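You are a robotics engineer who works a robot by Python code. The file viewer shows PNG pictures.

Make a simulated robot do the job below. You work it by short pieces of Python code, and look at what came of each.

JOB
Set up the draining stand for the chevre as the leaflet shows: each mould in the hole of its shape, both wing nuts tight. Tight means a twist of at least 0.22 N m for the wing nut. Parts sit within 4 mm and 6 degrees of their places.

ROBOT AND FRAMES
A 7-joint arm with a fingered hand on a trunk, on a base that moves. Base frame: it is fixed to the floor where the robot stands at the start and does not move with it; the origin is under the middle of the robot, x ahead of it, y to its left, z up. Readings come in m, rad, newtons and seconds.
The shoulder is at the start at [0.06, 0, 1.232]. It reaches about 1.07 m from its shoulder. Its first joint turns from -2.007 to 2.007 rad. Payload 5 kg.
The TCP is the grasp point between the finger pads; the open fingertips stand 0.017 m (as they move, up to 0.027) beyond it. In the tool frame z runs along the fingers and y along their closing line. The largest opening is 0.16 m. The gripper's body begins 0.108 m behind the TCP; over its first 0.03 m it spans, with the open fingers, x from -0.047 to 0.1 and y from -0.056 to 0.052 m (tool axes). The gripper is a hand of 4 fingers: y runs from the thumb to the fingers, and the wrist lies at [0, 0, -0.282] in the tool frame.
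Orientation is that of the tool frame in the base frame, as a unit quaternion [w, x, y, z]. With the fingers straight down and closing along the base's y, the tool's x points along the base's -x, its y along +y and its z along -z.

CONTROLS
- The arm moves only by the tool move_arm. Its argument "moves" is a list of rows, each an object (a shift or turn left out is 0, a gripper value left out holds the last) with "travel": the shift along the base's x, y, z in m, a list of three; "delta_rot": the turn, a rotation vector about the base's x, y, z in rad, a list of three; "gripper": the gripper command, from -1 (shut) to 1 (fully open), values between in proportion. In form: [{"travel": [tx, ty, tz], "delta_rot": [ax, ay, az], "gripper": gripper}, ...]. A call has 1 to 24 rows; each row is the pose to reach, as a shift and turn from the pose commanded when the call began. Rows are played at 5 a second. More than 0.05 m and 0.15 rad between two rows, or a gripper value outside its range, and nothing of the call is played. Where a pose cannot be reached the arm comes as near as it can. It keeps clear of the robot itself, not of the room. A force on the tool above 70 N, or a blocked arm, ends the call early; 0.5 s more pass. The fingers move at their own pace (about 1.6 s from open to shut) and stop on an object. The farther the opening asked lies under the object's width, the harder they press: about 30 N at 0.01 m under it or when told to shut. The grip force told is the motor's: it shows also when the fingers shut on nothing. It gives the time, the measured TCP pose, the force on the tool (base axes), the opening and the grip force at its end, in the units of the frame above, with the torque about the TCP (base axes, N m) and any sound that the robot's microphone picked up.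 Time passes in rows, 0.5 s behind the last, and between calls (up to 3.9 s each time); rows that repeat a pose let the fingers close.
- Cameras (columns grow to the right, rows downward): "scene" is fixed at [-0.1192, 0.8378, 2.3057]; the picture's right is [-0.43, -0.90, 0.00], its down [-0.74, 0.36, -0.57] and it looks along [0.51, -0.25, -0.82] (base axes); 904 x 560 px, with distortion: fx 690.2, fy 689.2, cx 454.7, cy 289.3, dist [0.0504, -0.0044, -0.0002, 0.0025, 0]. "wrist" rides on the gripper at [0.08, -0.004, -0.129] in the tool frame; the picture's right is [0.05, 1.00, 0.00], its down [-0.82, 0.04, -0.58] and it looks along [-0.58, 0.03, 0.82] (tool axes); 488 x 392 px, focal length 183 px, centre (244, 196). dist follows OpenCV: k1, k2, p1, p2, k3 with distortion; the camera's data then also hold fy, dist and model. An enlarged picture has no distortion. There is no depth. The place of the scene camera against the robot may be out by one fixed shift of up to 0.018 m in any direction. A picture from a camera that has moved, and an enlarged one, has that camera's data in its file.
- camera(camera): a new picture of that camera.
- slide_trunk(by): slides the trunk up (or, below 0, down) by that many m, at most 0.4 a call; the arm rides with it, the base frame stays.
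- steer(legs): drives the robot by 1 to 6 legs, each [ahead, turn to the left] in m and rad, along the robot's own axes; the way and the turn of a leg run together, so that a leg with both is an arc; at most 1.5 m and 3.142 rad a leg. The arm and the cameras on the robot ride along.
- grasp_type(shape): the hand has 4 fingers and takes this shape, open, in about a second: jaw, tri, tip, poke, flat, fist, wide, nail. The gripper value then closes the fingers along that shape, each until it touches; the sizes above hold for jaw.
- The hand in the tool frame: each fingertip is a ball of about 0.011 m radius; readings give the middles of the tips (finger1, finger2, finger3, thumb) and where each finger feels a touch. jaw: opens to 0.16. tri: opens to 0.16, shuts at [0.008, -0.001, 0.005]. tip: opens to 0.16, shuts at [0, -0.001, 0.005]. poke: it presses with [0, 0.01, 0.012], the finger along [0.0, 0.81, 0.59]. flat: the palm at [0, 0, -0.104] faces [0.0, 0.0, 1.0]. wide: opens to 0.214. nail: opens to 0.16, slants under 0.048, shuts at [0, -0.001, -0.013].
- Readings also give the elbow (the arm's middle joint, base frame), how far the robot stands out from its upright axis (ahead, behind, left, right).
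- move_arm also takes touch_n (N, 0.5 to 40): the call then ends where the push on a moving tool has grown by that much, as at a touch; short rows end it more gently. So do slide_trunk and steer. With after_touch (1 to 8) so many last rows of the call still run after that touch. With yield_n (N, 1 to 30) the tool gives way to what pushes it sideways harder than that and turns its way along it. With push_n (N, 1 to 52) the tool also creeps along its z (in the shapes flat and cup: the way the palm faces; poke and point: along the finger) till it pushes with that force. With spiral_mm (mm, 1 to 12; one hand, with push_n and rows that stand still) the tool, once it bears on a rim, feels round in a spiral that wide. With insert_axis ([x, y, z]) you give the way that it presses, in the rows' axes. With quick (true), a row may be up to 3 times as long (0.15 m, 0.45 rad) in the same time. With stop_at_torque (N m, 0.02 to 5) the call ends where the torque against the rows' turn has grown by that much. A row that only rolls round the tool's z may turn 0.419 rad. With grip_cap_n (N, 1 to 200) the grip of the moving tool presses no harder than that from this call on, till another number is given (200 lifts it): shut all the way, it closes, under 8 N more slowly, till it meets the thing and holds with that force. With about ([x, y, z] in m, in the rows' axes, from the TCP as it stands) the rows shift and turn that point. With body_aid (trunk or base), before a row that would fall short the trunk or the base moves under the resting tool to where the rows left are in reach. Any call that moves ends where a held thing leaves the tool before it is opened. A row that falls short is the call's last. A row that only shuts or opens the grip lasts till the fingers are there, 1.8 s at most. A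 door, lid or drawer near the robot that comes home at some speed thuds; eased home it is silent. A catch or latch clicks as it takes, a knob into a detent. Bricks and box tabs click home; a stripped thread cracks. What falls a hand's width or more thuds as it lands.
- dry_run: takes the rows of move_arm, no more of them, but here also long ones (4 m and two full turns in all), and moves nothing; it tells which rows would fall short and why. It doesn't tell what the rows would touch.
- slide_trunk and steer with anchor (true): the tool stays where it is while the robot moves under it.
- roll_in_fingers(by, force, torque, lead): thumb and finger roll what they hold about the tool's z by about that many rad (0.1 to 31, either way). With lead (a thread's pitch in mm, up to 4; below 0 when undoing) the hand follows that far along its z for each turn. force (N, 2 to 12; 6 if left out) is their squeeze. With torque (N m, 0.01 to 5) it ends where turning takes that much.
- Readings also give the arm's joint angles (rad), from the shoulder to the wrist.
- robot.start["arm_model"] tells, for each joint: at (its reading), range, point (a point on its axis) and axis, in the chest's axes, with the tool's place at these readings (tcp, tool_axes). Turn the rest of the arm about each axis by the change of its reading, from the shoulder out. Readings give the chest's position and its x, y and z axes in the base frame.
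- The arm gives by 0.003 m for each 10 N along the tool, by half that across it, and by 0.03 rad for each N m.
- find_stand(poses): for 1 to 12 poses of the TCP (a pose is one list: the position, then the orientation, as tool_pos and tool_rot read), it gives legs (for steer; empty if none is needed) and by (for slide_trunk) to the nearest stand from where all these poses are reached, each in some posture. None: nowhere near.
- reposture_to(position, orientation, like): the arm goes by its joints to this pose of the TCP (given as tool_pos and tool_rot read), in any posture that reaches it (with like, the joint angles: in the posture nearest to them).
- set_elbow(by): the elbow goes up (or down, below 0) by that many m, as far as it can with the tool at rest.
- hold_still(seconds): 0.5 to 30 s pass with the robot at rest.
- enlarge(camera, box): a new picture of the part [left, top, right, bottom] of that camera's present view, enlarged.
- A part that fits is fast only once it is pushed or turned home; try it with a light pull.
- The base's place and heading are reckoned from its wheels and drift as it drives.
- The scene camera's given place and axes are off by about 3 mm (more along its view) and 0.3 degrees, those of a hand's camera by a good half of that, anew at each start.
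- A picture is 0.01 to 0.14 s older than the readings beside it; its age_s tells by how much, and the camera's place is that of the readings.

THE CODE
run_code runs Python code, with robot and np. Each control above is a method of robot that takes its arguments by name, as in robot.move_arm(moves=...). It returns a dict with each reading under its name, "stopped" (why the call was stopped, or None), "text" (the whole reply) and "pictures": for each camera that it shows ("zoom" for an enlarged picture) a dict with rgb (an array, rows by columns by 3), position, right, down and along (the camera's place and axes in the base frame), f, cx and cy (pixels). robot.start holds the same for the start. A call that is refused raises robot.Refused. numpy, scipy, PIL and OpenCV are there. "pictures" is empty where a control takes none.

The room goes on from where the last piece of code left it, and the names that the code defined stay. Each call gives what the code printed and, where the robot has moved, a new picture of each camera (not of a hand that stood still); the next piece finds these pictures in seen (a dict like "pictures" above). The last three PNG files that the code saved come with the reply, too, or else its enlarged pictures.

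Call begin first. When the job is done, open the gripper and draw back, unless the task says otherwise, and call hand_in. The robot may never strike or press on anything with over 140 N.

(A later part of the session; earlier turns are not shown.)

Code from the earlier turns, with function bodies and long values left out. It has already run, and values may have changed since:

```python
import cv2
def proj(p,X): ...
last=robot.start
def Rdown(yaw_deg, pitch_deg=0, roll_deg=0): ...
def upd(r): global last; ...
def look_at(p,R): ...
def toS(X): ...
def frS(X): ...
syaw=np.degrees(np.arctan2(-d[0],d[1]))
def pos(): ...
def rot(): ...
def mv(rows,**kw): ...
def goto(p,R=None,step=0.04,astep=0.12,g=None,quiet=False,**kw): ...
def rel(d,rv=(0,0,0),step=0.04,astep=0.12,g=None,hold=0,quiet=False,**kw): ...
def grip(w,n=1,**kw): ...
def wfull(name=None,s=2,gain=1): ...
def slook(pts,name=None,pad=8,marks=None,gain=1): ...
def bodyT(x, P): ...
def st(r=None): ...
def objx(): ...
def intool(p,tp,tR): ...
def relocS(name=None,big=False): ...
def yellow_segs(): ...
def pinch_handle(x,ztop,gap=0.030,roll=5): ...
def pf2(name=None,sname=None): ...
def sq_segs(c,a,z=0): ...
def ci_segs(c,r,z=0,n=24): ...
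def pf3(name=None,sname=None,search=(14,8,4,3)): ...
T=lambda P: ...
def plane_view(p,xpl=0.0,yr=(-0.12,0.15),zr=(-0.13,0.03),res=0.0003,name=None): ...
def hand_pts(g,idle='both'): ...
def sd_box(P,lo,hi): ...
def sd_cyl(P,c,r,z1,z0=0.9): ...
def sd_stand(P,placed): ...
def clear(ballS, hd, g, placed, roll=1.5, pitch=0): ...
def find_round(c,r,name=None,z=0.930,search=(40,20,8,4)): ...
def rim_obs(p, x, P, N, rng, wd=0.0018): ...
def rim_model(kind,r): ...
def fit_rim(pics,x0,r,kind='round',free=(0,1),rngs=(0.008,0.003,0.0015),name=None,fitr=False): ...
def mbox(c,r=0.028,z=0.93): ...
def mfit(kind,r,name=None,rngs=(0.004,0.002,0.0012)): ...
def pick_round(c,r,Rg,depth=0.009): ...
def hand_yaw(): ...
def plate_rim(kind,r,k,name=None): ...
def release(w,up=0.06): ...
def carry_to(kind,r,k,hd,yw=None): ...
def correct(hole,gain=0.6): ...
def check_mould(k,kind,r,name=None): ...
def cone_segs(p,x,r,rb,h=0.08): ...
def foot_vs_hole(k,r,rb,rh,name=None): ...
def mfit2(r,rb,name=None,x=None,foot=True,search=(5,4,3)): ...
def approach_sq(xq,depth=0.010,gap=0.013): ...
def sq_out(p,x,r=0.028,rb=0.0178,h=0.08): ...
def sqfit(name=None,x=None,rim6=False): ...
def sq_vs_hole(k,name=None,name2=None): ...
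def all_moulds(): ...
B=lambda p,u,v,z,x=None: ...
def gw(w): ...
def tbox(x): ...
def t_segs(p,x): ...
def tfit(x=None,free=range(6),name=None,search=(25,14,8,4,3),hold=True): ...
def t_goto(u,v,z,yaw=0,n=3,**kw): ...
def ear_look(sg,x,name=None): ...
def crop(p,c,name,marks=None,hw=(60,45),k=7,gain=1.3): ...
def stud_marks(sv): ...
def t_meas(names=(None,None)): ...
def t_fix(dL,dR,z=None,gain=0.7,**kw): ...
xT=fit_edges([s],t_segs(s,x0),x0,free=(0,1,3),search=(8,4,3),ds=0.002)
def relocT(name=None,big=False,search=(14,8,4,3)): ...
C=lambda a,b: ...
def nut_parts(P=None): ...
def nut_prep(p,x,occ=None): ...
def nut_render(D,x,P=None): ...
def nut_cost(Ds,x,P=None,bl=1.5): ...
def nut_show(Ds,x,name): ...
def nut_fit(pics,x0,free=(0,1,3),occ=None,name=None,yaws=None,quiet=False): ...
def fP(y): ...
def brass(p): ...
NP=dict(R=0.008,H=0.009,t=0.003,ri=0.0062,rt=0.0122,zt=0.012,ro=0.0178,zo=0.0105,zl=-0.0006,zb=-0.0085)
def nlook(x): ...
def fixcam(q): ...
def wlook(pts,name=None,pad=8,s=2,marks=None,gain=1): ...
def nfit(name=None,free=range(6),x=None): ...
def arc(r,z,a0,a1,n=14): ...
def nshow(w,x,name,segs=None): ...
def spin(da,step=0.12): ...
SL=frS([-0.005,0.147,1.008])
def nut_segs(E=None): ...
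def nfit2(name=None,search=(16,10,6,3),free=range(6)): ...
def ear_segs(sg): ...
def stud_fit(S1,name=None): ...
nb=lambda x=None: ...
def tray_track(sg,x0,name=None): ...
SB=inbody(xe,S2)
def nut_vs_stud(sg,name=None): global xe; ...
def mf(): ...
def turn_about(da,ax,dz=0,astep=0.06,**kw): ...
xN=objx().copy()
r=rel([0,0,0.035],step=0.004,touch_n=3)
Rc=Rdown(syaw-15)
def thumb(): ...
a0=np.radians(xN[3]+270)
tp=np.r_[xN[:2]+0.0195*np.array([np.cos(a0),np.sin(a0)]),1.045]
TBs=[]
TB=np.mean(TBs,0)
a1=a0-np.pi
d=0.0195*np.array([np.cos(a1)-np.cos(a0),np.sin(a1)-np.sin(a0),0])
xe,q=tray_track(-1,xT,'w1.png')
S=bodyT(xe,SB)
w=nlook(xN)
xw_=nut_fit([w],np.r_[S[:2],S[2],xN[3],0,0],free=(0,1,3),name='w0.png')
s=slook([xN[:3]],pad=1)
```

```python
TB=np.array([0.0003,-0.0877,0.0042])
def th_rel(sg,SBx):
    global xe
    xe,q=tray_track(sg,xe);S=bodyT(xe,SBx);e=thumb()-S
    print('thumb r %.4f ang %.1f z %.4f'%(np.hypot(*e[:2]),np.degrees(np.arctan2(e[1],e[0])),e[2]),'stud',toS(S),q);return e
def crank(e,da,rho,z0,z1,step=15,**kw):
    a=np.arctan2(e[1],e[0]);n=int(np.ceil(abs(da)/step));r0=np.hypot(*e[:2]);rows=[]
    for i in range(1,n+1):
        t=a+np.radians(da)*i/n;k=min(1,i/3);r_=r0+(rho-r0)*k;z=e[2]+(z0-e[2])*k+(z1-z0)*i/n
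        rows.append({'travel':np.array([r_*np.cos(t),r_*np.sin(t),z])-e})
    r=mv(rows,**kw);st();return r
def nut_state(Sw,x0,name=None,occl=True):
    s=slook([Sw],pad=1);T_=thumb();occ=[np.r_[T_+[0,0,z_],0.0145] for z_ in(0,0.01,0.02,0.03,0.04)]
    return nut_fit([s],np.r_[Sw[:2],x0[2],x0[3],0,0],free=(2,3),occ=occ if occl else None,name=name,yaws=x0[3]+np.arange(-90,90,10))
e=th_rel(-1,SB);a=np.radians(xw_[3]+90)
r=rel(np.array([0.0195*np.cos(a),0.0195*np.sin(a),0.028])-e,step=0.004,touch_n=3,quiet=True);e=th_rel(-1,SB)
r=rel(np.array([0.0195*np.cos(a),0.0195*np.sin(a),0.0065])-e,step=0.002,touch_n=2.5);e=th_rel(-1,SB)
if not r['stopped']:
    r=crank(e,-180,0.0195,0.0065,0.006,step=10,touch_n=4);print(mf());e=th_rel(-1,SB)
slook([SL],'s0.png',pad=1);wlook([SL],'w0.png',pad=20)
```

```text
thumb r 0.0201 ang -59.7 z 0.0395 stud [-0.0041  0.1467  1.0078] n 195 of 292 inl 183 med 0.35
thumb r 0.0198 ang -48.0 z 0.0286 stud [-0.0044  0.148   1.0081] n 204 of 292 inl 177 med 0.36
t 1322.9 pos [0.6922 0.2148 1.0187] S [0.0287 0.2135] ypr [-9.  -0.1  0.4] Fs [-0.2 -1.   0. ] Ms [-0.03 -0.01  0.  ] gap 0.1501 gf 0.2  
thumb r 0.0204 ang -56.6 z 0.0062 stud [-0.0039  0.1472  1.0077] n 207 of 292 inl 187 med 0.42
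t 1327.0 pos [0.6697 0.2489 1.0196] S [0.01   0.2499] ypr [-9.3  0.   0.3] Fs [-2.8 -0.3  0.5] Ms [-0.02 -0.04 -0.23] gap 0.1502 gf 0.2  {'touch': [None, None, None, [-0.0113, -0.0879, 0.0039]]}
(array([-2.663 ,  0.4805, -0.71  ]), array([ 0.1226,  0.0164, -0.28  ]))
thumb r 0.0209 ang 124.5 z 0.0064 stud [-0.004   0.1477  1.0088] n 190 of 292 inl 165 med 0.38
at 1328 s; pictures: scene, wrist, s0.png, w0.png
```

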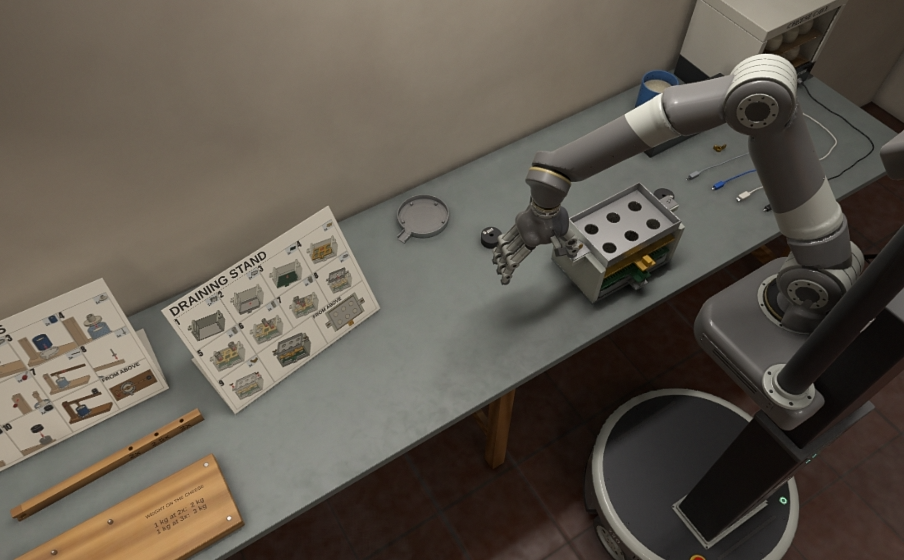

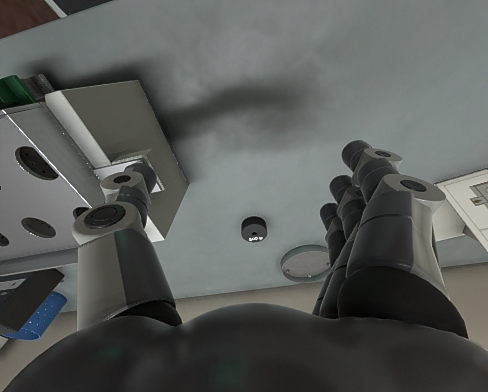

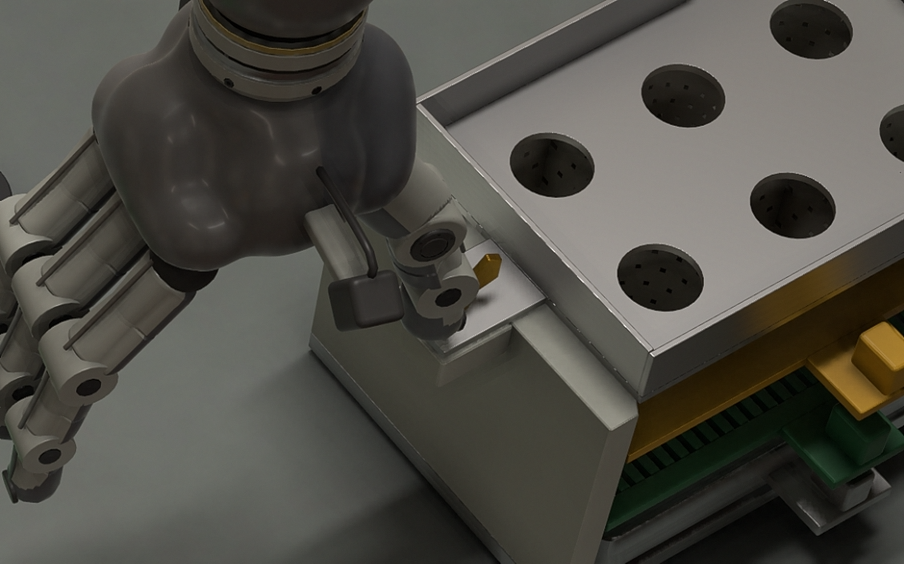

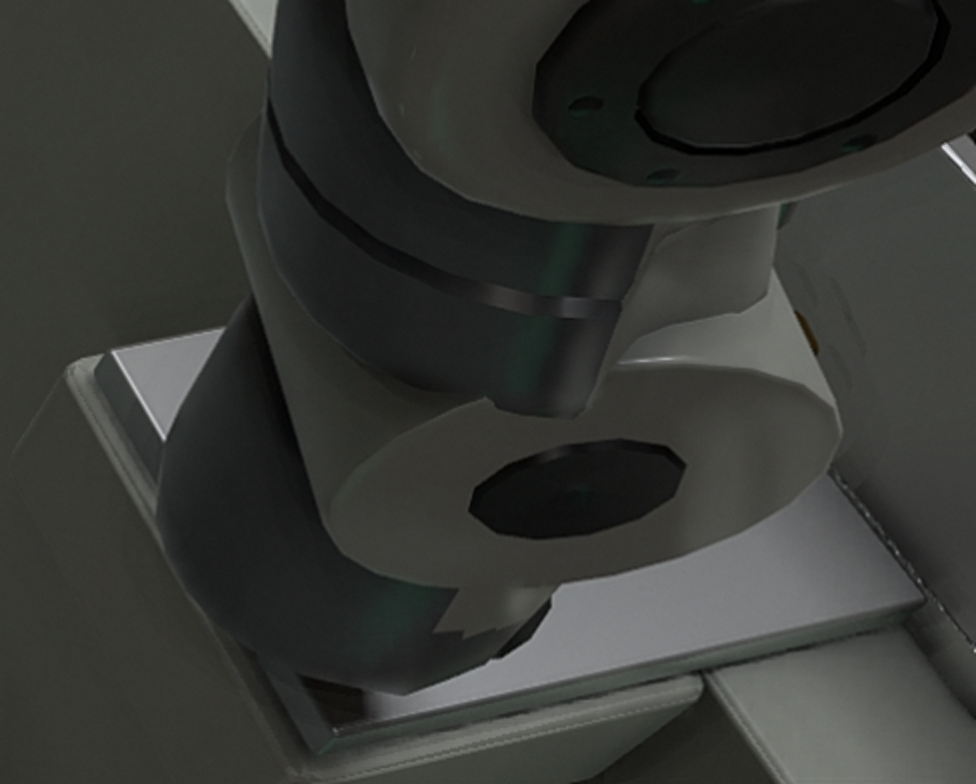

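```python
e=th_rel(-1,SB)
r=crank(e,-240,0.0195,0.0062,0.0056,step=10,touch_n=5)
print(r['text'])
e=th_rel(-1,SB);print(mf())
```

```text
thumb r 0.0208 ang 124.5 z 0.0064 stud [-0.004   0.1477  1.0088] n 191 of 292 inl 167 med 0.34
t 1332.9 pos [0.675  0.214  1.0187] S [0.0115 0.2146] ypr [-8.5 -0.1  0.4] Fs [ 2.9 -0.9 -0.4] Ms [0.08 0.   0.26] gap 0.1506 gf 0.1  {'touch': [None, None, None, [0.0064, -0.0803, -0.0009]]}
t: 1332.9
tool_pos: [0.5585, 0.2079, 1.0187]
tool_rot: [0.001, 0.073, 0.997, 0.003]
force: [3.0, -0.6, -0.4]
moment: [0.08, 0.01, 0.26]
finger_gap: 0.1506
grasp_force: 0.1
shape: jaw
fingertips: [[0.0299, 0.0856, 0.0077], [0.0003, 0.0854, 0.006], [-0.0307, 0.0862, 0.005], [0.0001, -0.0889, 0.0036]]
touch: [-, -, -, [0.0064, -0.0803, -0.0009]]
joint angles: [-0.316, 0.499, 0.309, 1.918, -0.442, 0.874, -0.789]
elbow: [0.3588, -0.0174, 1.5591]
joints allow a turn about the tool's z of: [5.76, -2.618]
trunk travel left (down, up): [-0.846, 0.144]
robot x, y, heading: [0.1054, -0.1229, 0.118]
stands out: [0.556, 0.302, 0.384, 0.345]
chest position: [0.1064, -0.1253, 1.2365]
chest axes: [[0.9927, 0.1206, -0.0004], [-0.1206, 0.9927, 0.0], [0.0004, 0.0, 1.0]]
thumb r 0.0188 ang -105.9 z 0.0042 stud [-0.004   0.1473  1.0098] n 203 of 292 inl 187 med 0.48
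(array([ 2.0907, -2.3483,  0.25  ]), array([-0.0861,  0.0399,  0.2   ]))
at 1334 s; pictures: scene, wrist, 1643_zoom.png, 1646_zoom.png
```

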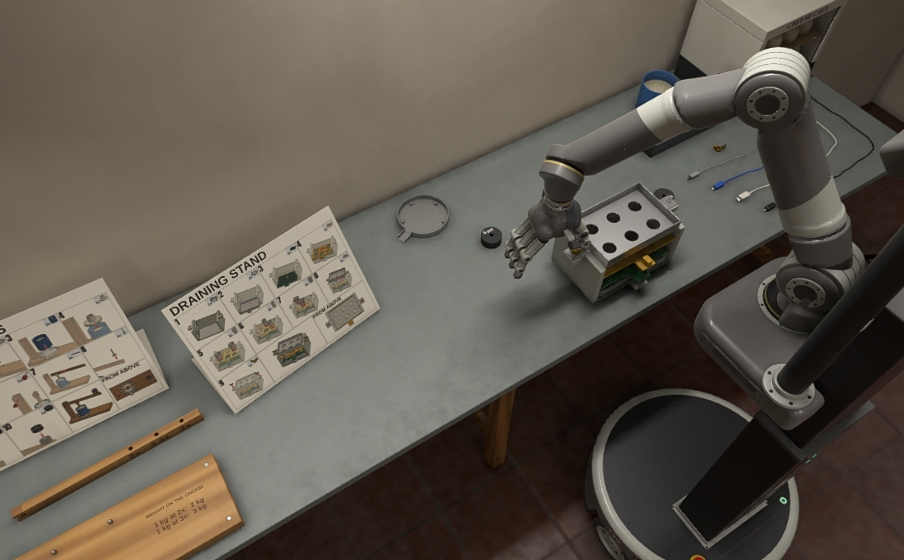

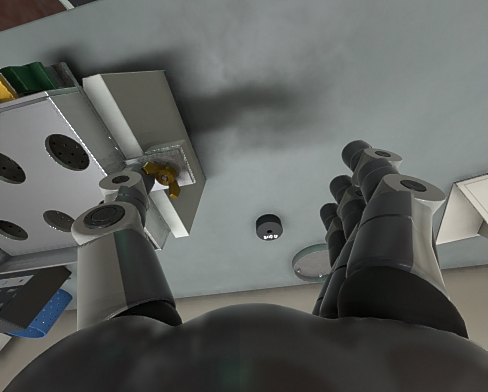

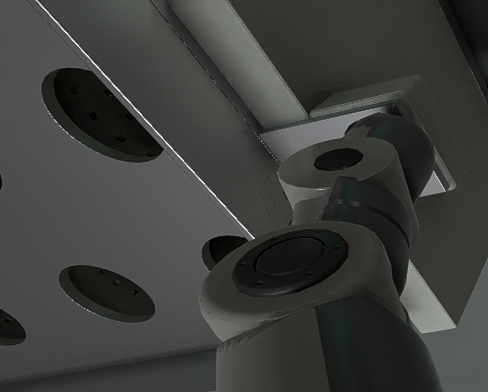

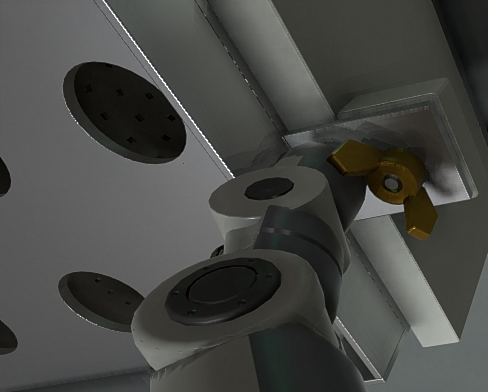

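```python
S=bodyT(xe,SB)
w=nlook(S);s=slook([S],pad=1)
T_=thumb();occ=[np.r_[T_+[0,0,z_],0.0135] for z_ in(0,0.01,0.02,0.03,0.04)]
xn=nut_fit([w],np.r_[S[:2],S[2]-0.001,200,0,0],free=(0,1,3),occ=occ,name='nw.png',yaws=np.arange(150,330,10))
xn2=nut_fit([w],np.r_[S[:2],S[2]-0.001,xn[3],0,0],free=(2,3),occ=occ)
print(S,xn[:3]-S,xn2[:3]-S)
crop(w,S,'nwc.png',[],hw=(200,160),k=2,gain=1.3)
crop(s,S,'nsc.png',[],hw=(200,160),k=2,gain=1.3)
```

```text
nut [  0.6668   0.1449   1.0088 211.871    0.       0.    ] cost/area 0.039
nut [  0.6669   0.1455   1.0091 210.5233   0.       0.    ] cost/area 0.045
[0.6669 0.1455 1.0098] [-0.0001 -0.0005 -0.001 ] [ 0.      0.     -0.0007]
Traceback (most recent call last):
  File "code192", line 7, in <module>
    crop(w,S,'nwc.png',[],hw=(200,160),k=2,gain=1.3)
    ~~~~^^^^^^^^^^^^^^^^^^^^^^^^^^^^^^^^^^^^^^^^^^^^
  File "code164", line 6, in crop
    for u,v in proj(p,np.array(marks)): cv2.circle(im,(int((u-j0)*k),int((v-i0)*k)),1,(0,255,0),-1)
               ~~~~^^^^^^^^^^^^^^^^^^^
  File "code5", line 15, in proj
    X=np.atleast_2d(X)-p['position']
      ~~~~~~~~~~~~~~~~^~~~~~~~~~~~~~
ValueError: operands could not be broadcast together with shapes (1,0) (3,)
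at 1334 s; pictures: nw.png
```

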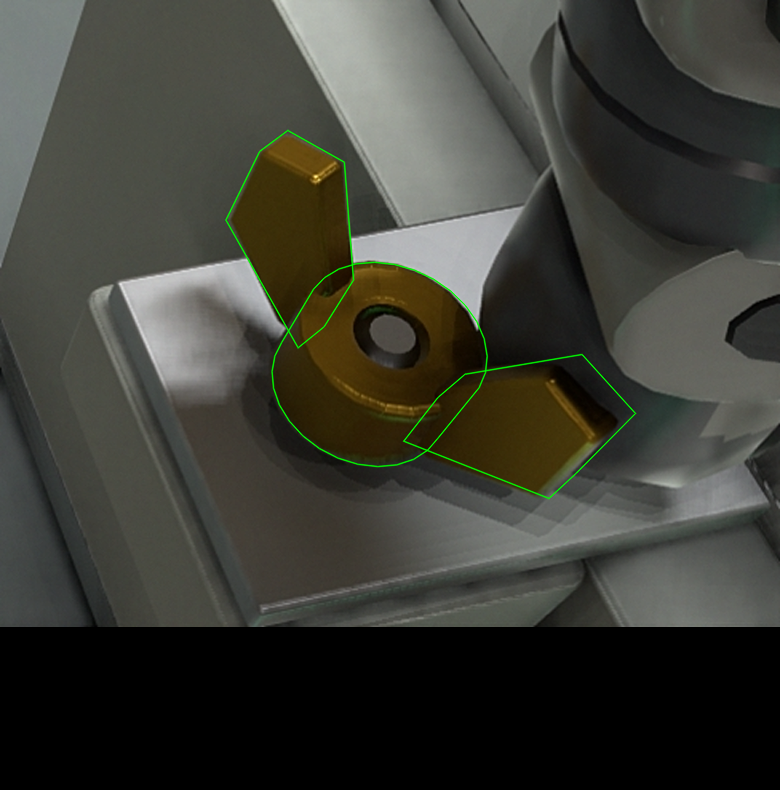

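```python
e=th_rel(-1,SB)
r=crank(e,-360,0.0203,0.0052,0.0045,step=15,touch_n=5)
e=th_rel(-1,SB);print(mf())
def nut_rel(SBx,yaw0,name='nw.png'):
    S=bodyT(xe,SBx);w=nlook(S);T_=thumb();occ=[np.r_[T_+[0,0,z_],0.0135] for z_ in(0,0.01,0.02,0.03,0.04)]
    x=nut_fit([w],np.r_[S[:2],S[2]-0.002,yaw0,0,0],free=(2,3),occ=occ,name=name,yaws=yaw0+np.arange(-90,90,10));print('hub top - stud top',x[2]-S[2]);return x
xn=nut_rel(SB,210)
```

```text
thumb r 0.0190 ang -107.0 z 0.0045 stud [-0.0043  0.1475  1.0097] n 204 of 292 inl 175 med 0.49
t 1339.3 pos [0.6738 0.212  1.0184] S [0.0101 0.2128] ypr [-8.5 -0.2  0.5] Fs [ 2.  -1.1  0.6] Ms [-0.07  0.04  0.2 ] gap 0.1502 gf 0.1  {'touch': [None, None, None, [0.0074, -0.081, 0.0013]]}
thumb r 0.0205 ang -106.8 z 0.0041 stud [-0.0045  0.147   1.0094] n 195 of 292 inl 177 med 0.47
(array([ 1.9519, -1.2559,  0.34  ]), array([-0.0795,  0.0089,  0.16  ]))
nut [  0.6665   0.145    1.0078 214.9403   0.       0.    ] cost/area 0.055
hub top - stud top -0.001558386802673395
at 1340 s; pictures: scene, wrist, nw.png
```

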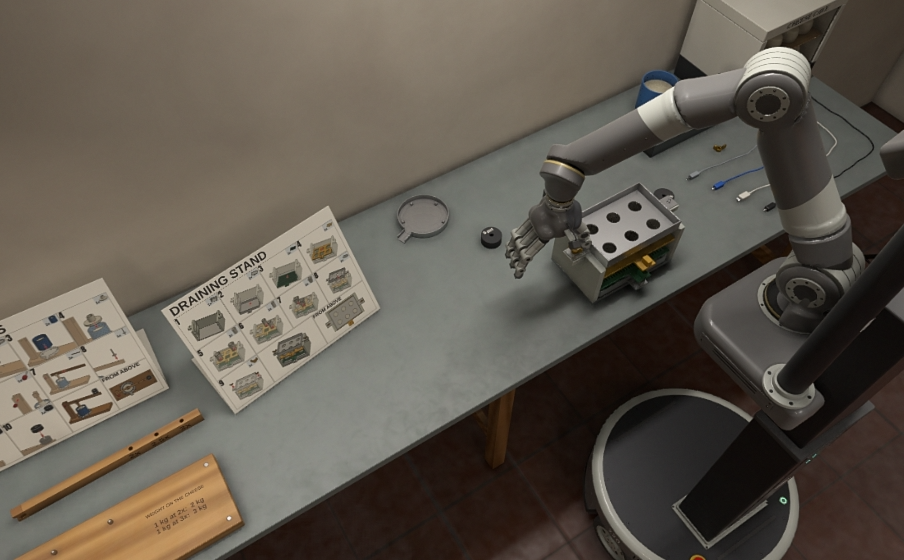

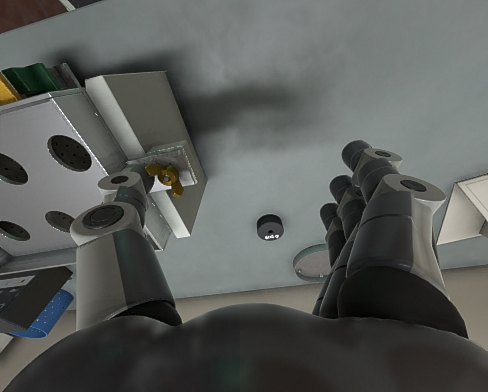

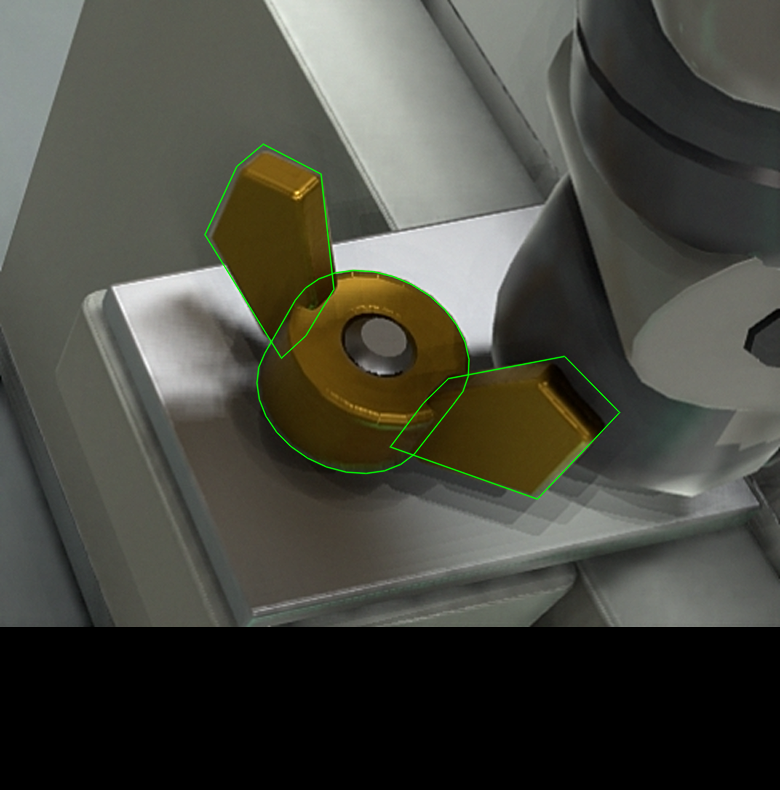

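```python
e=th_rel(-1,SB)
r=crank(e,-360,0.0203,0.0042,0.0036,step=15,touch_n=5)
e=th_rel(-1,SB);print(mf())
xn=nut_rel(SB,210)
```

```text
thumb r 0.0206 ang -108.2 z 0.0046 stud [-0.0047  0.147   1.0094] n 202 of 292 inl 176 med 0.5
t 1345.6 pos [0.6739 0.2107 1.0184] S [0.0101 0.2115] ypr [-8.6 -0.2  0.4] Fs [ 1.9 -0.6  1. ] Ms [-0.1   0.03  0.2 ] gap 0.151 gf 0.1  {'touch': [None, None, None, [0.0063, -0.0835, 0.0031]]}
thumb r 0.0213 ang -107.9 z 0.0046 stud [-0.004   0.1462  1.009 ] n 197 of 292 inl 180 med 0.49
(array([ 1.1584, -1.69  ,  0.97  ]), array([-0.0552,  0.0465,  0.17  ]))
nut [  0.667    0.1443   1.0035 216.1354   0.       0.    ] cost/area 0.076
hub top - stud top -0.005484571456909171
at 1346 s; pictures: scene, wrist, nw.png
```

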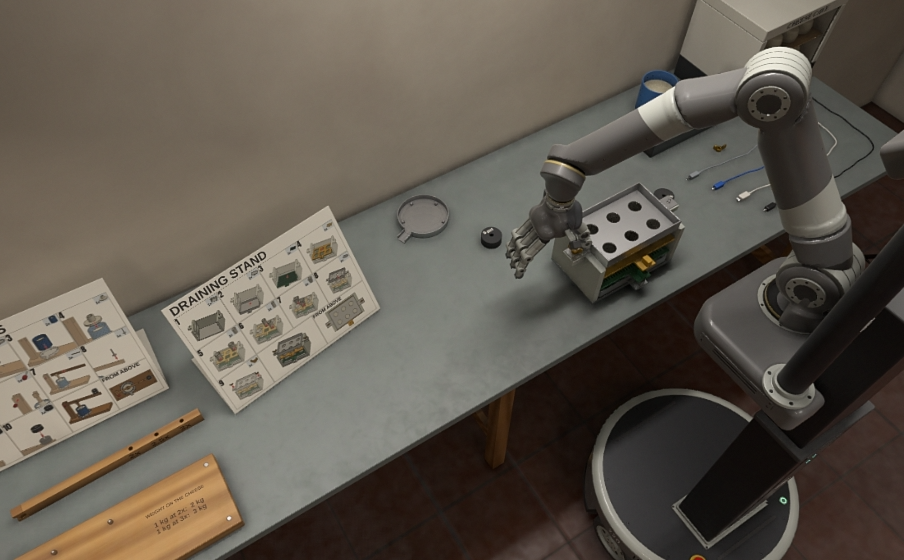

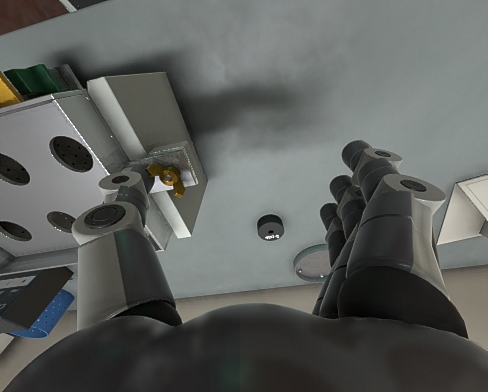

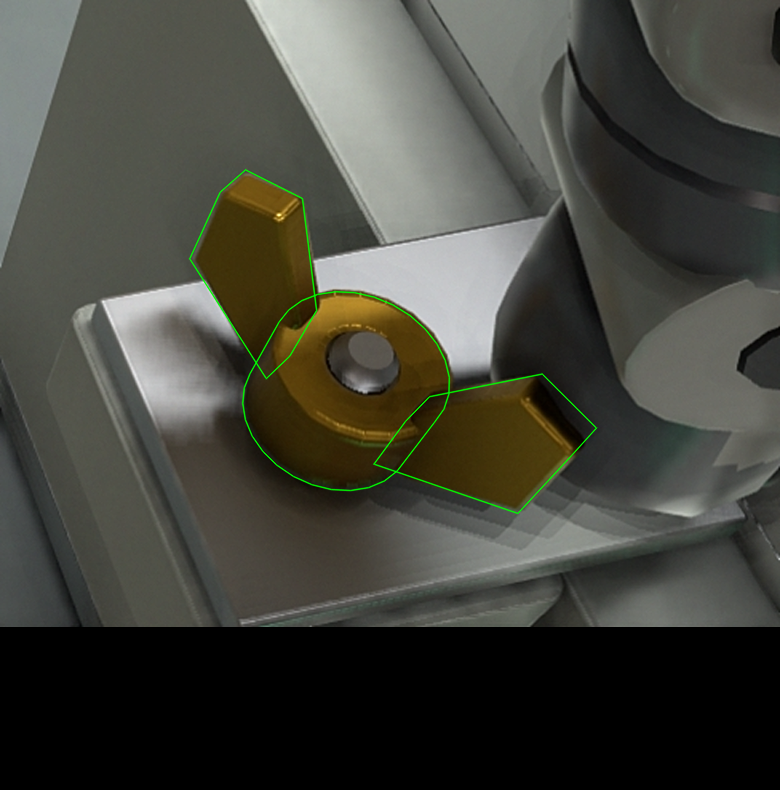

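```python
e=th_rel(-1,SB)
r=crank(e,-240,0.0196,0.0040,0.0036,step=10,touch_n=5)
e=th_rel(-1,SB);print(mf())
xn=nut_rel(SB,np.degrees(np.arctan2(e[1],e[0]))-40)
```

```text
thumb r 0.0216 ang -109.7 z 0.0049 stud [-0.0049  0.1471  1.0078] n 203 of 292 inl 178 med 0.57
t 1351.5 pos [0.6999 0.2393 1.0155] S [0.0391 0.237 ] ypr [-9.  -0.1  0.4] Fs [-0.1  3.4  0.7] Ms [ 0.03 -0.01 -0.09] gap 0.1502 gf 0.1  {'touch': [None, None, None, [0.0089, -0.098, 0.0065]]}
thumb r 0.0197 ang 17.8 z 0.0020 stud [-0.0035  0.1485  1.0087] n 222 of 292 inl 182 med 0.48
(array([ 0.5287,  3.1808, -1.01  ]), array([ 0.1104, -0.0024, -0.05  ]))
nut [  0.6673   0.1467   1.0053 -22.426    0.       0.    ] cost/area 0.099
hub top - stud top -0.003416016042232517
at 1352 s; pictures: scene, wrist, nw.png
```

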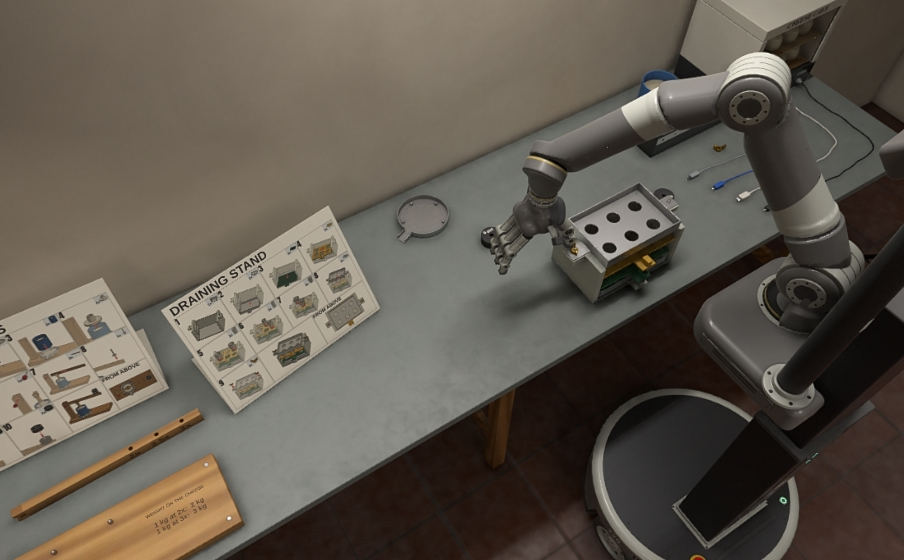

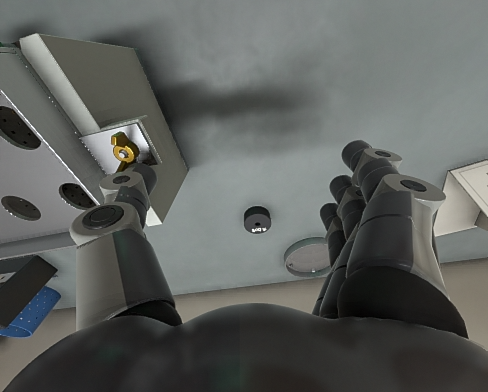

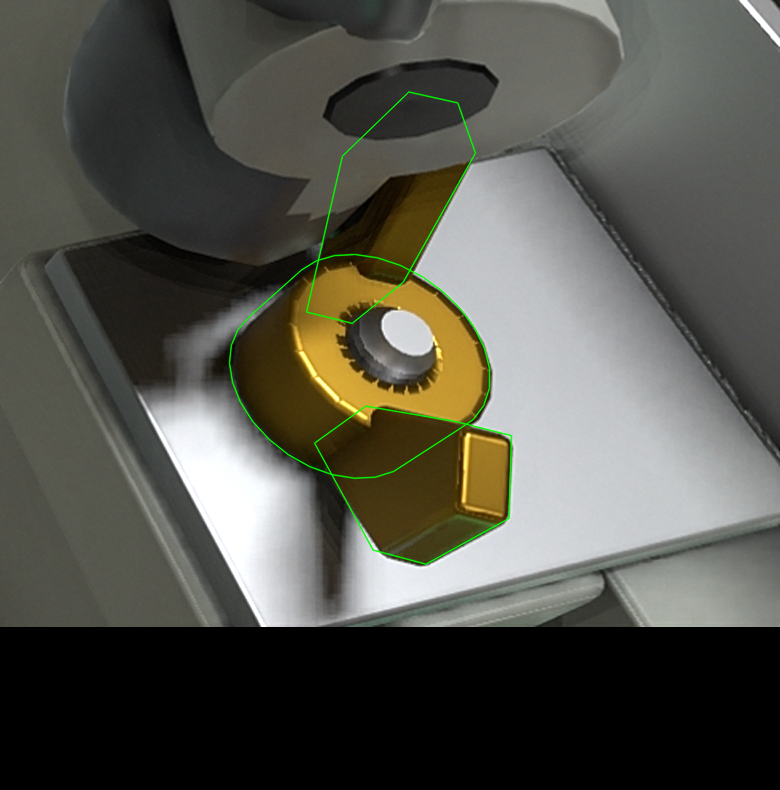

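```python
e=th_rel(-1,SB)
r=crank(e,-240,0.0198,0.0036,0.0036,step=10,touch_n=6)
print(r['stopped'])
e=th_rel(-1,SB);print(mf())
xn=nut_rel(SB,np.degrees(np.arctan2(e[1],e[0]))-40)
```

```text
thumb r 0.0198 ang 19.0 z 0.0026 stud [-0.0037  0.1483  1.0079] n 224 of 292 inl 176 med 0.48
t 1355.3 pos [0.6832 0.2105 1.0175] S [0.0193 0.2102] ypr [-8.3 -0.3  0.5] Fs [ 2.   1.3 -1.5] Ms [ 0.09 -0.03  0.16] gap 0.1505 gf 0.1 STOP: stopped in row 13: the force on the tool changed by as much as was asked; the commanded pose now lies on the row's line, as far along as the tool got {'touch': [None, None, None, [-0.0018, -0.0943, 0.0035]], 'stopped in row 13': "the force on the tool changed by as much as was asked; the commanded pose now lies on the row's line, as far along as the tool got"}
stopped in row 13: the force on the tool changed by as much as was asked; the commanded pose now lies on the row's line, as far along as the tool got
thumb r 0.0239 ang -83.3 z 0.0048 stud [-0.0032  0.1493  1.0078] n 200 of 292 inl 134 med 0.69
(array([ 2.1057,  1.5444, -0.34  ]), array([-0.0221, -0.0176,  0.17  ]))
nut [   0.6675    0.1475    1.0076 -122.6805    0.        0.    ] cost/area 0.227
hub top - stud top -0.00020659969374547948
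at 1356 s; pictures: scene, wrist, nw.png
```

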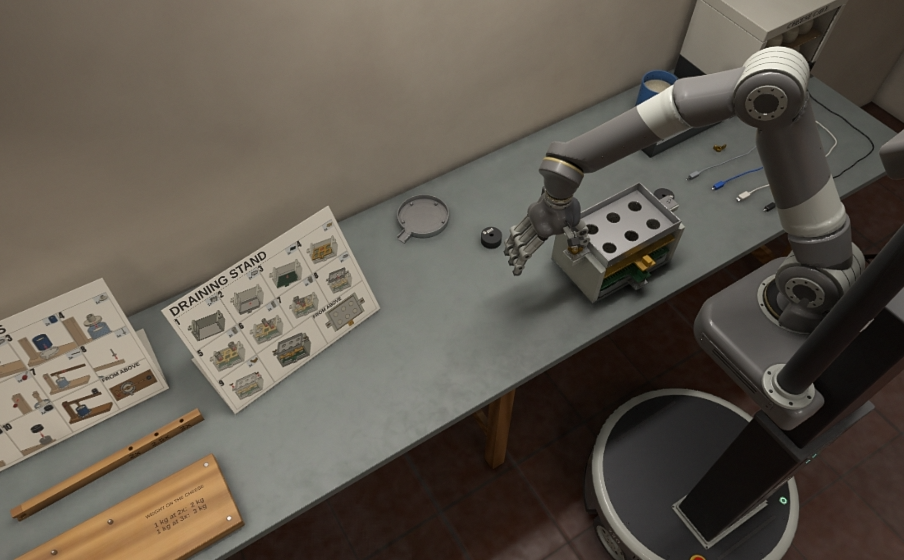

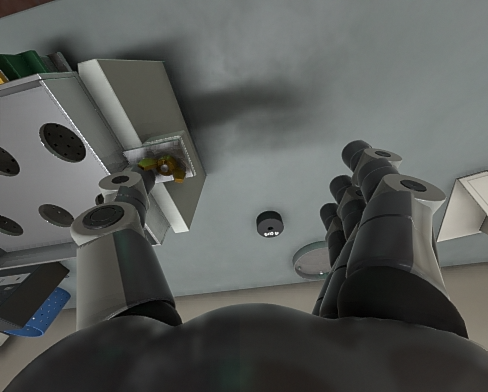

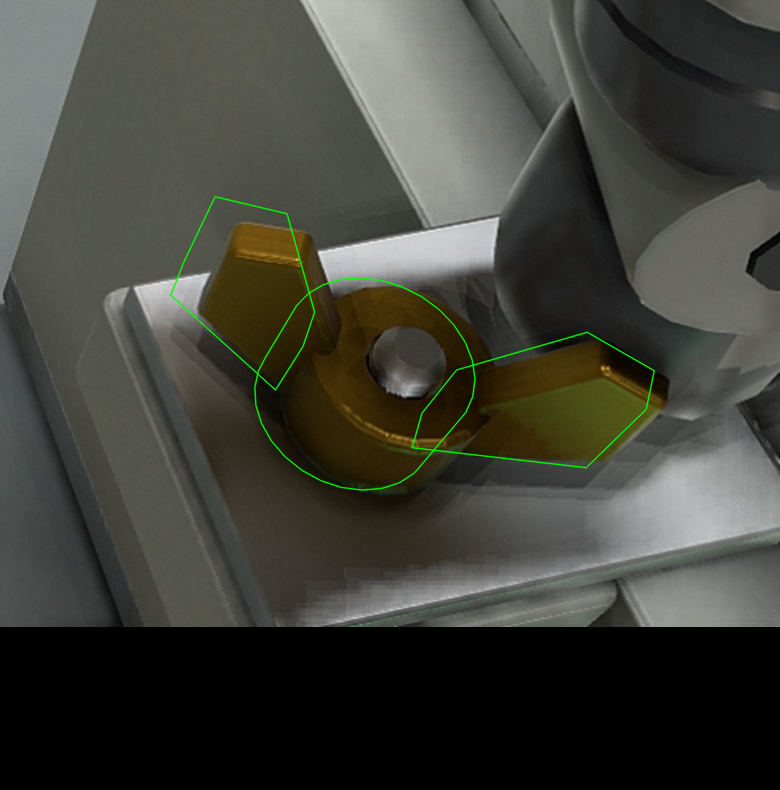

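```python
print(mf())
e=th_rel(-1,SB);print(xe)
S=bodyT(xe,SB)
w=nlook(S)
T_=thumb();occ=[np.r_[T_+[0,0,z_],0.0135] for z_ in(0,0.01,0.02,0.03,0.04)]
xn=nut_fit([w],np.r_[S[:2],S[2]-0.0035,-122,0,0],free=(0,1,3),occ=occ,name='nw.png')
S2=stud_fit(S,'sf.png');print(S2-S,xn[:3]-S2, thumb()-S2)
print(last['text'])
```

```text
(array([ 1.7371,  0.8613, -0.26  ]), array([0.0542, 0.0342, 0.14  ]))
thumb r 0.0252 ang -83.1 z 0.0045 stud [-0.0033  0.1503  1.0083] n 194 of 292 inl 147 med 0.62
[  0.6825   0.0031   0.9951 -83.9327   0.       0.    ]
nut [   0.6676    0.1446    1.0048 -117.8196    0.        0.    ] cost/area 0.155
stud [-0.0032  0.1501  1.0083] n 17 of 40 inl 8 med 1.56
[ 0.0001 -0.0001  0.    ] [ 0.0002 -0.0037 -0.0035] [ 0.0029 -0.0248  0.0045]
t: 1356.5
tool_pos: [0.5667, 0.2041, 1.0177]
tool_rot: [0.003, 0.071, 0.997, 0.004]
force: [1.3, 1.0, -1.1]
mean force: [1.63, 1.05, -0.26]
moment: [0.05, 0.04, 0.14]
finger_gap: 0.1509
grasp_force: 0.0
shape: jaw
fingertips: [[0.0299, 0.0856, 0.0077], [0.0003, 0.0854, 0.006], [-0.0307, 0.0862, 0.005], [0.0001, -0.0881, 0.0032]]
touch: [-, -, -, [0.0009, -0.0921, 0.0043]]
joint angles: [-0.298, 0.504, 0.314, 1.909, -0.449, 0.874, -0.801]
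elbow: [0.3615, -0.0142, 1.5554]
trunk travel left (down, up): [-0.846, 0.144]
robot x, y, heading: [0.1054, -0.1229, 0.118]
stands out: [0.563, 0.302, 0.38, 0.345]
chest position: [0.1062, -0.125, 1.2365]
chest axes: [[0.9927, 0.1206, -0.0002], [-0.1206, 0.9927, -0.0002], [0.0002, 0.0003, 1.0]]
at 1357 s; pictures: scene, wrist, nw.png, sf.png
```

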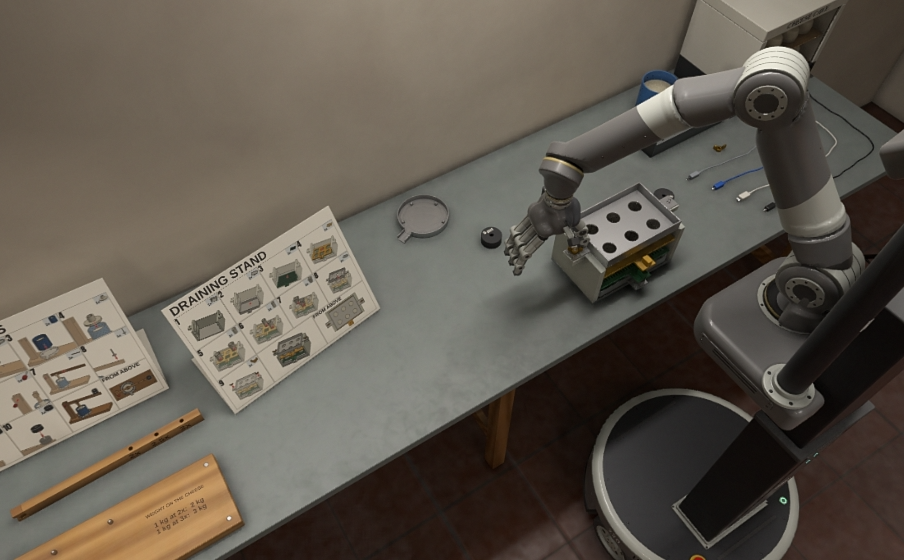

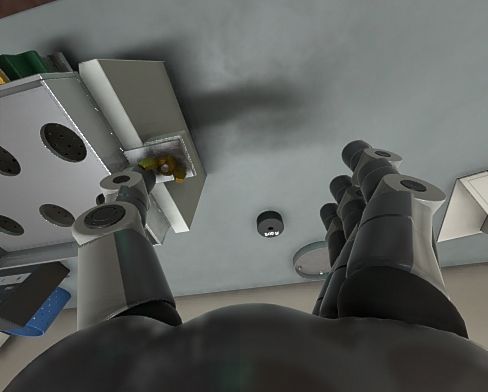

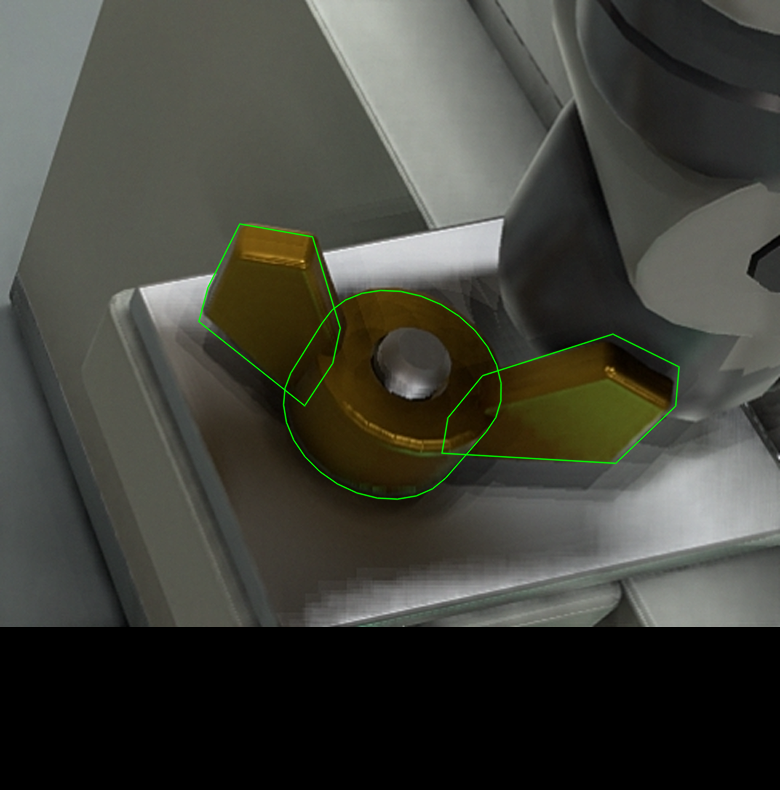

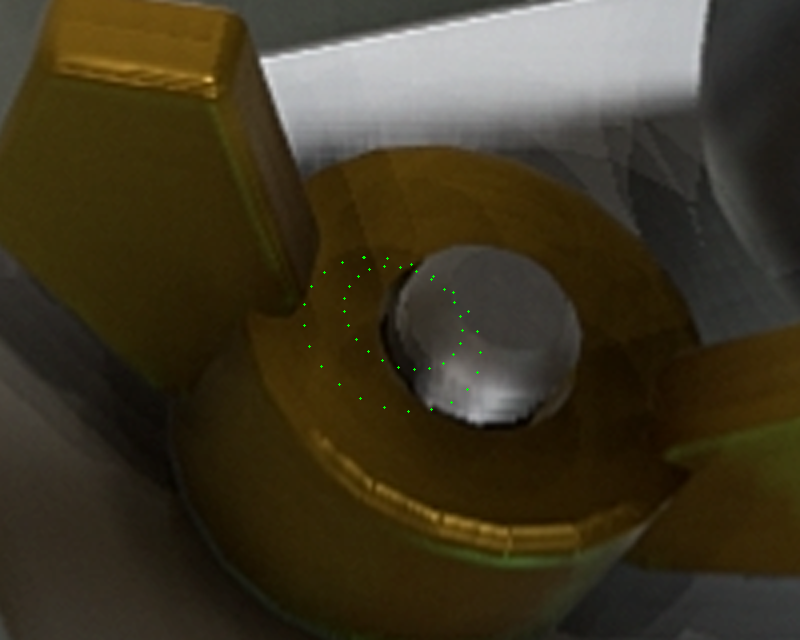

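```python
xe=xT.copy()
def th_nut(S0,yaw0,name='nw.png',dz=-0.0035,scan=True):
    w=nlook(S0);T_=thumb();occ=[np.r_[T_+[0,0,z_],0.0135] for z_ in(0,0.01,0.02,0.03,0.04)]
    x=nut_fit([w],np.r_[S0[:2],S0[2]+dz,yaw0,0,0],free=(0,1,3),occ=occ,name=name,yaws=(yaw0+np.arange(-90,90,10)) if scan else None)
    e=T_-np.r_[x[:2],S0[2]]
    print('thumb r %.4f ang %.1f z %.4f'%(np.hypot(*e[:2]),np.degrees(np.arctan2(e[1],e[0])),e[2]),'wing',x[3]);return e,x
SLw=np.array([0.667,0.1447,1.0085])
e,xn=th_nut(SLw,-118)
r=crank(e,-60,0.0195,0.0040,0.0040,step=5,touch_n=6)
print(mf())
e,xn=th_nut(SLw,-170)
```

```text
nut [   0.6675    0.1447    1.005  -118.0892    0.        0.    ] cost/area 0.148
thumb r 0.0214 ang -82.7 z 0.0043 wing -118.08916082509622
t 1358.0 pos [0.6808 0.2108 1.0167] S [0.0169 0.2108] ypr [-7.7 -0.4  0.5] Fs [ 3.2 -0.9 -0.6] Ms [ 0.04 -0.01  0.25] gap 0.1497 gf 0.1 STOP: stopped in row 5: the force on the tool changed by as much as was asked; the commanded pose now lies on the row's line, as far along as the tool got {'touch': [None, None, None, [0.0068, -0.0863, 0.0015]], 'stopped in row 5': "the force on the tool changed by as much as was asked; the commanded pose now lies on the row's line, as far along as the tool got"}
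(array([ 3.58  , -0.1107,  0.23  ]), array([-0.0298,  0.0034,  0.35  ]))
nut [   0.6654    0.145     1.005  -118.2939    0.        0.    ] cost/area 0.139
thumb r 0.0217 ang -85.4 z 0.0041 wing -118.29394119801921
at 1359 s; pictures: scene, wrist, nw.png
```

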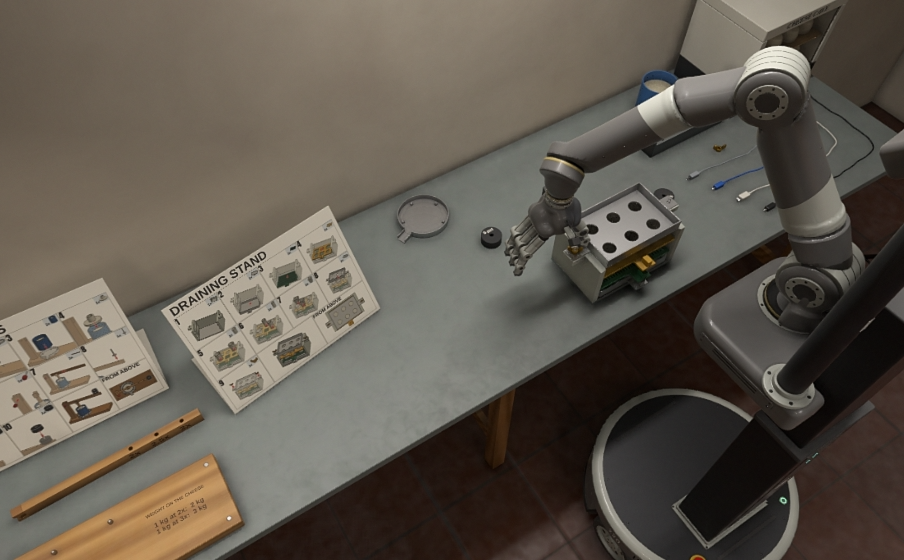

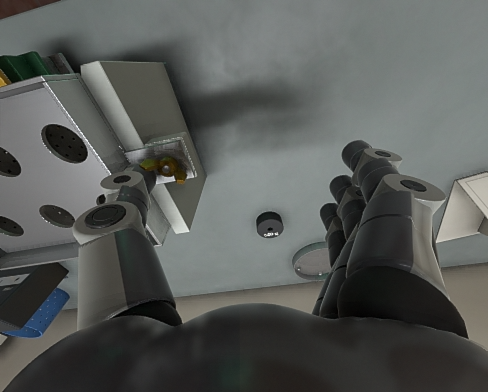

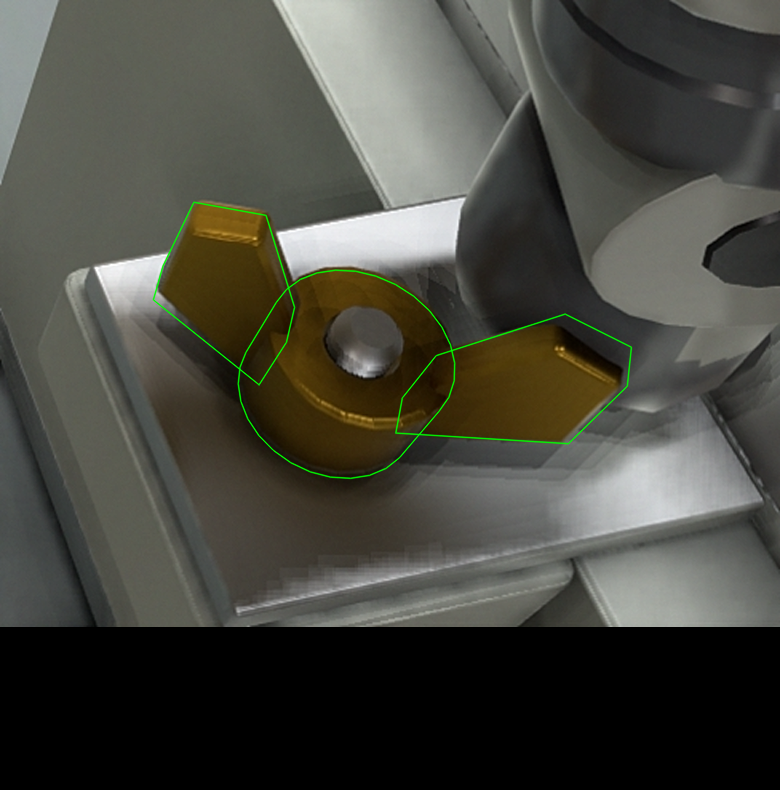

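```python
def sref():
    return slook([frS([-0.085,-0.12,0.86]),frS([-0.085,0.0,0.86]),frS([0.0,-0.16,1.0]),frS([-0.07,0.0,1.02])],pad=3)
def sshift(a,b):
    A=cv2.cvtColor(a['rgb'],cv2.COLOR_RGB2GRAY).astype(np.float32);B=cv2.cvtColor(b['rgb'],cv2.COLOR_RGB2GRAY).astype(np.float32)
    out=[]
    for P in (frS([-0.075,-0.105,1.02]),frS([-0.09,0.0,0.92]),frS([-0.005,-0.147,1.0])):
        u,v=proj(a,P)[0].astype(int);h=40
        T=A[v-h:v+h,u-h:u+h];W=B[v-h-20:v+h+20,u-h-20:u+h+20]
        try:
            m=cv2.matchTemplate(W,T,cv2.TM_CCOEFF_NORMED);j=np.unravel_index(m.argmax(),m.shape);d=np.linalg.norm(P-a['position'])/a['f']*1000
            out.append((round((j[1]-20)*d,1),round((j[0]-20)*d,1)))
        except Exception as ex: out.append(None)
    return out
s0=sref()
def wframe(a): 
    a=np.radians(a);return np.array([np.cos(a),np.sin(a),0]),np.array([np.sin(a),-np.cos(a),0])   # along wing, clockwise push direction
aw,nw_=wframe(xn[3]);print(e@aw,e@nw_)
rel(-0.003*nw_+[0,0,0.0]);print(mf())
e,xn=th_nut(SLw,xn[3],scan=False);print(e@aw,e@nw_)
rel((0.0150-e@aw)*aw+(-0.0135-e@nw_)*nw_+[0,0,0.0040-e[2]]);print(mf())
e,xn=th_nut(SLw,xn[3],scan=False);print(e@aw,e@nw_)
print(sshift(s0,sref()))
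```

```text
0.018189021019396456 -0.011765321310036396
t 1359.1 pos [0.6815 0.2091 1.0162] S [0.0174 0.209 ] ypr [-8.5 -0.1  0.5] Fs [ 2.2  0.2 -1.1] Ms [ 0.07 -0.02  0.16] gap 0.15 gf 0.0  {'touch': [None, None, None, [0.0036, -0.0888, 0.0035]]}
(array([1.9614, 0.0814, 0.36  ]), array([-0.0265,  0.0332,  0.14  ]))
nut [   0.6657    0.1444    1.005  -118.5119    0.        0.    ] cost/area 0.152
thumb r 0.0219 ang -83.2 z 0.0026 wing -118.51191279193011
0.017909793722093923 -0.012577519641370091
t 1360.4 pos [0.6843 0.2125 1.0187] S [0.0206 0.2121] ypr [-8.6  0.   0.5] Fs [ 0.3 -0.3  0. ] Ms [-0.01  0.01  0.02] gap 0.1509 gf 0.0  
(array([ 0.236 , -0.2278,  0.11  ]), array([0.0122, 0.0188, 0.02  ]))
nut [   0.6668    0.145     1.005  -117.927     0.        0.    ] cost/area 0.166
thumb r 0.0198 ang -77.8 z 0.0051 wing -117.92696049167691
0.015031529237711519 -0.012814707981569216
[(0.0, 0.0), (0.0, 0.0), None]
at 1361 s; pictures: scene, wrist, nw.png
```

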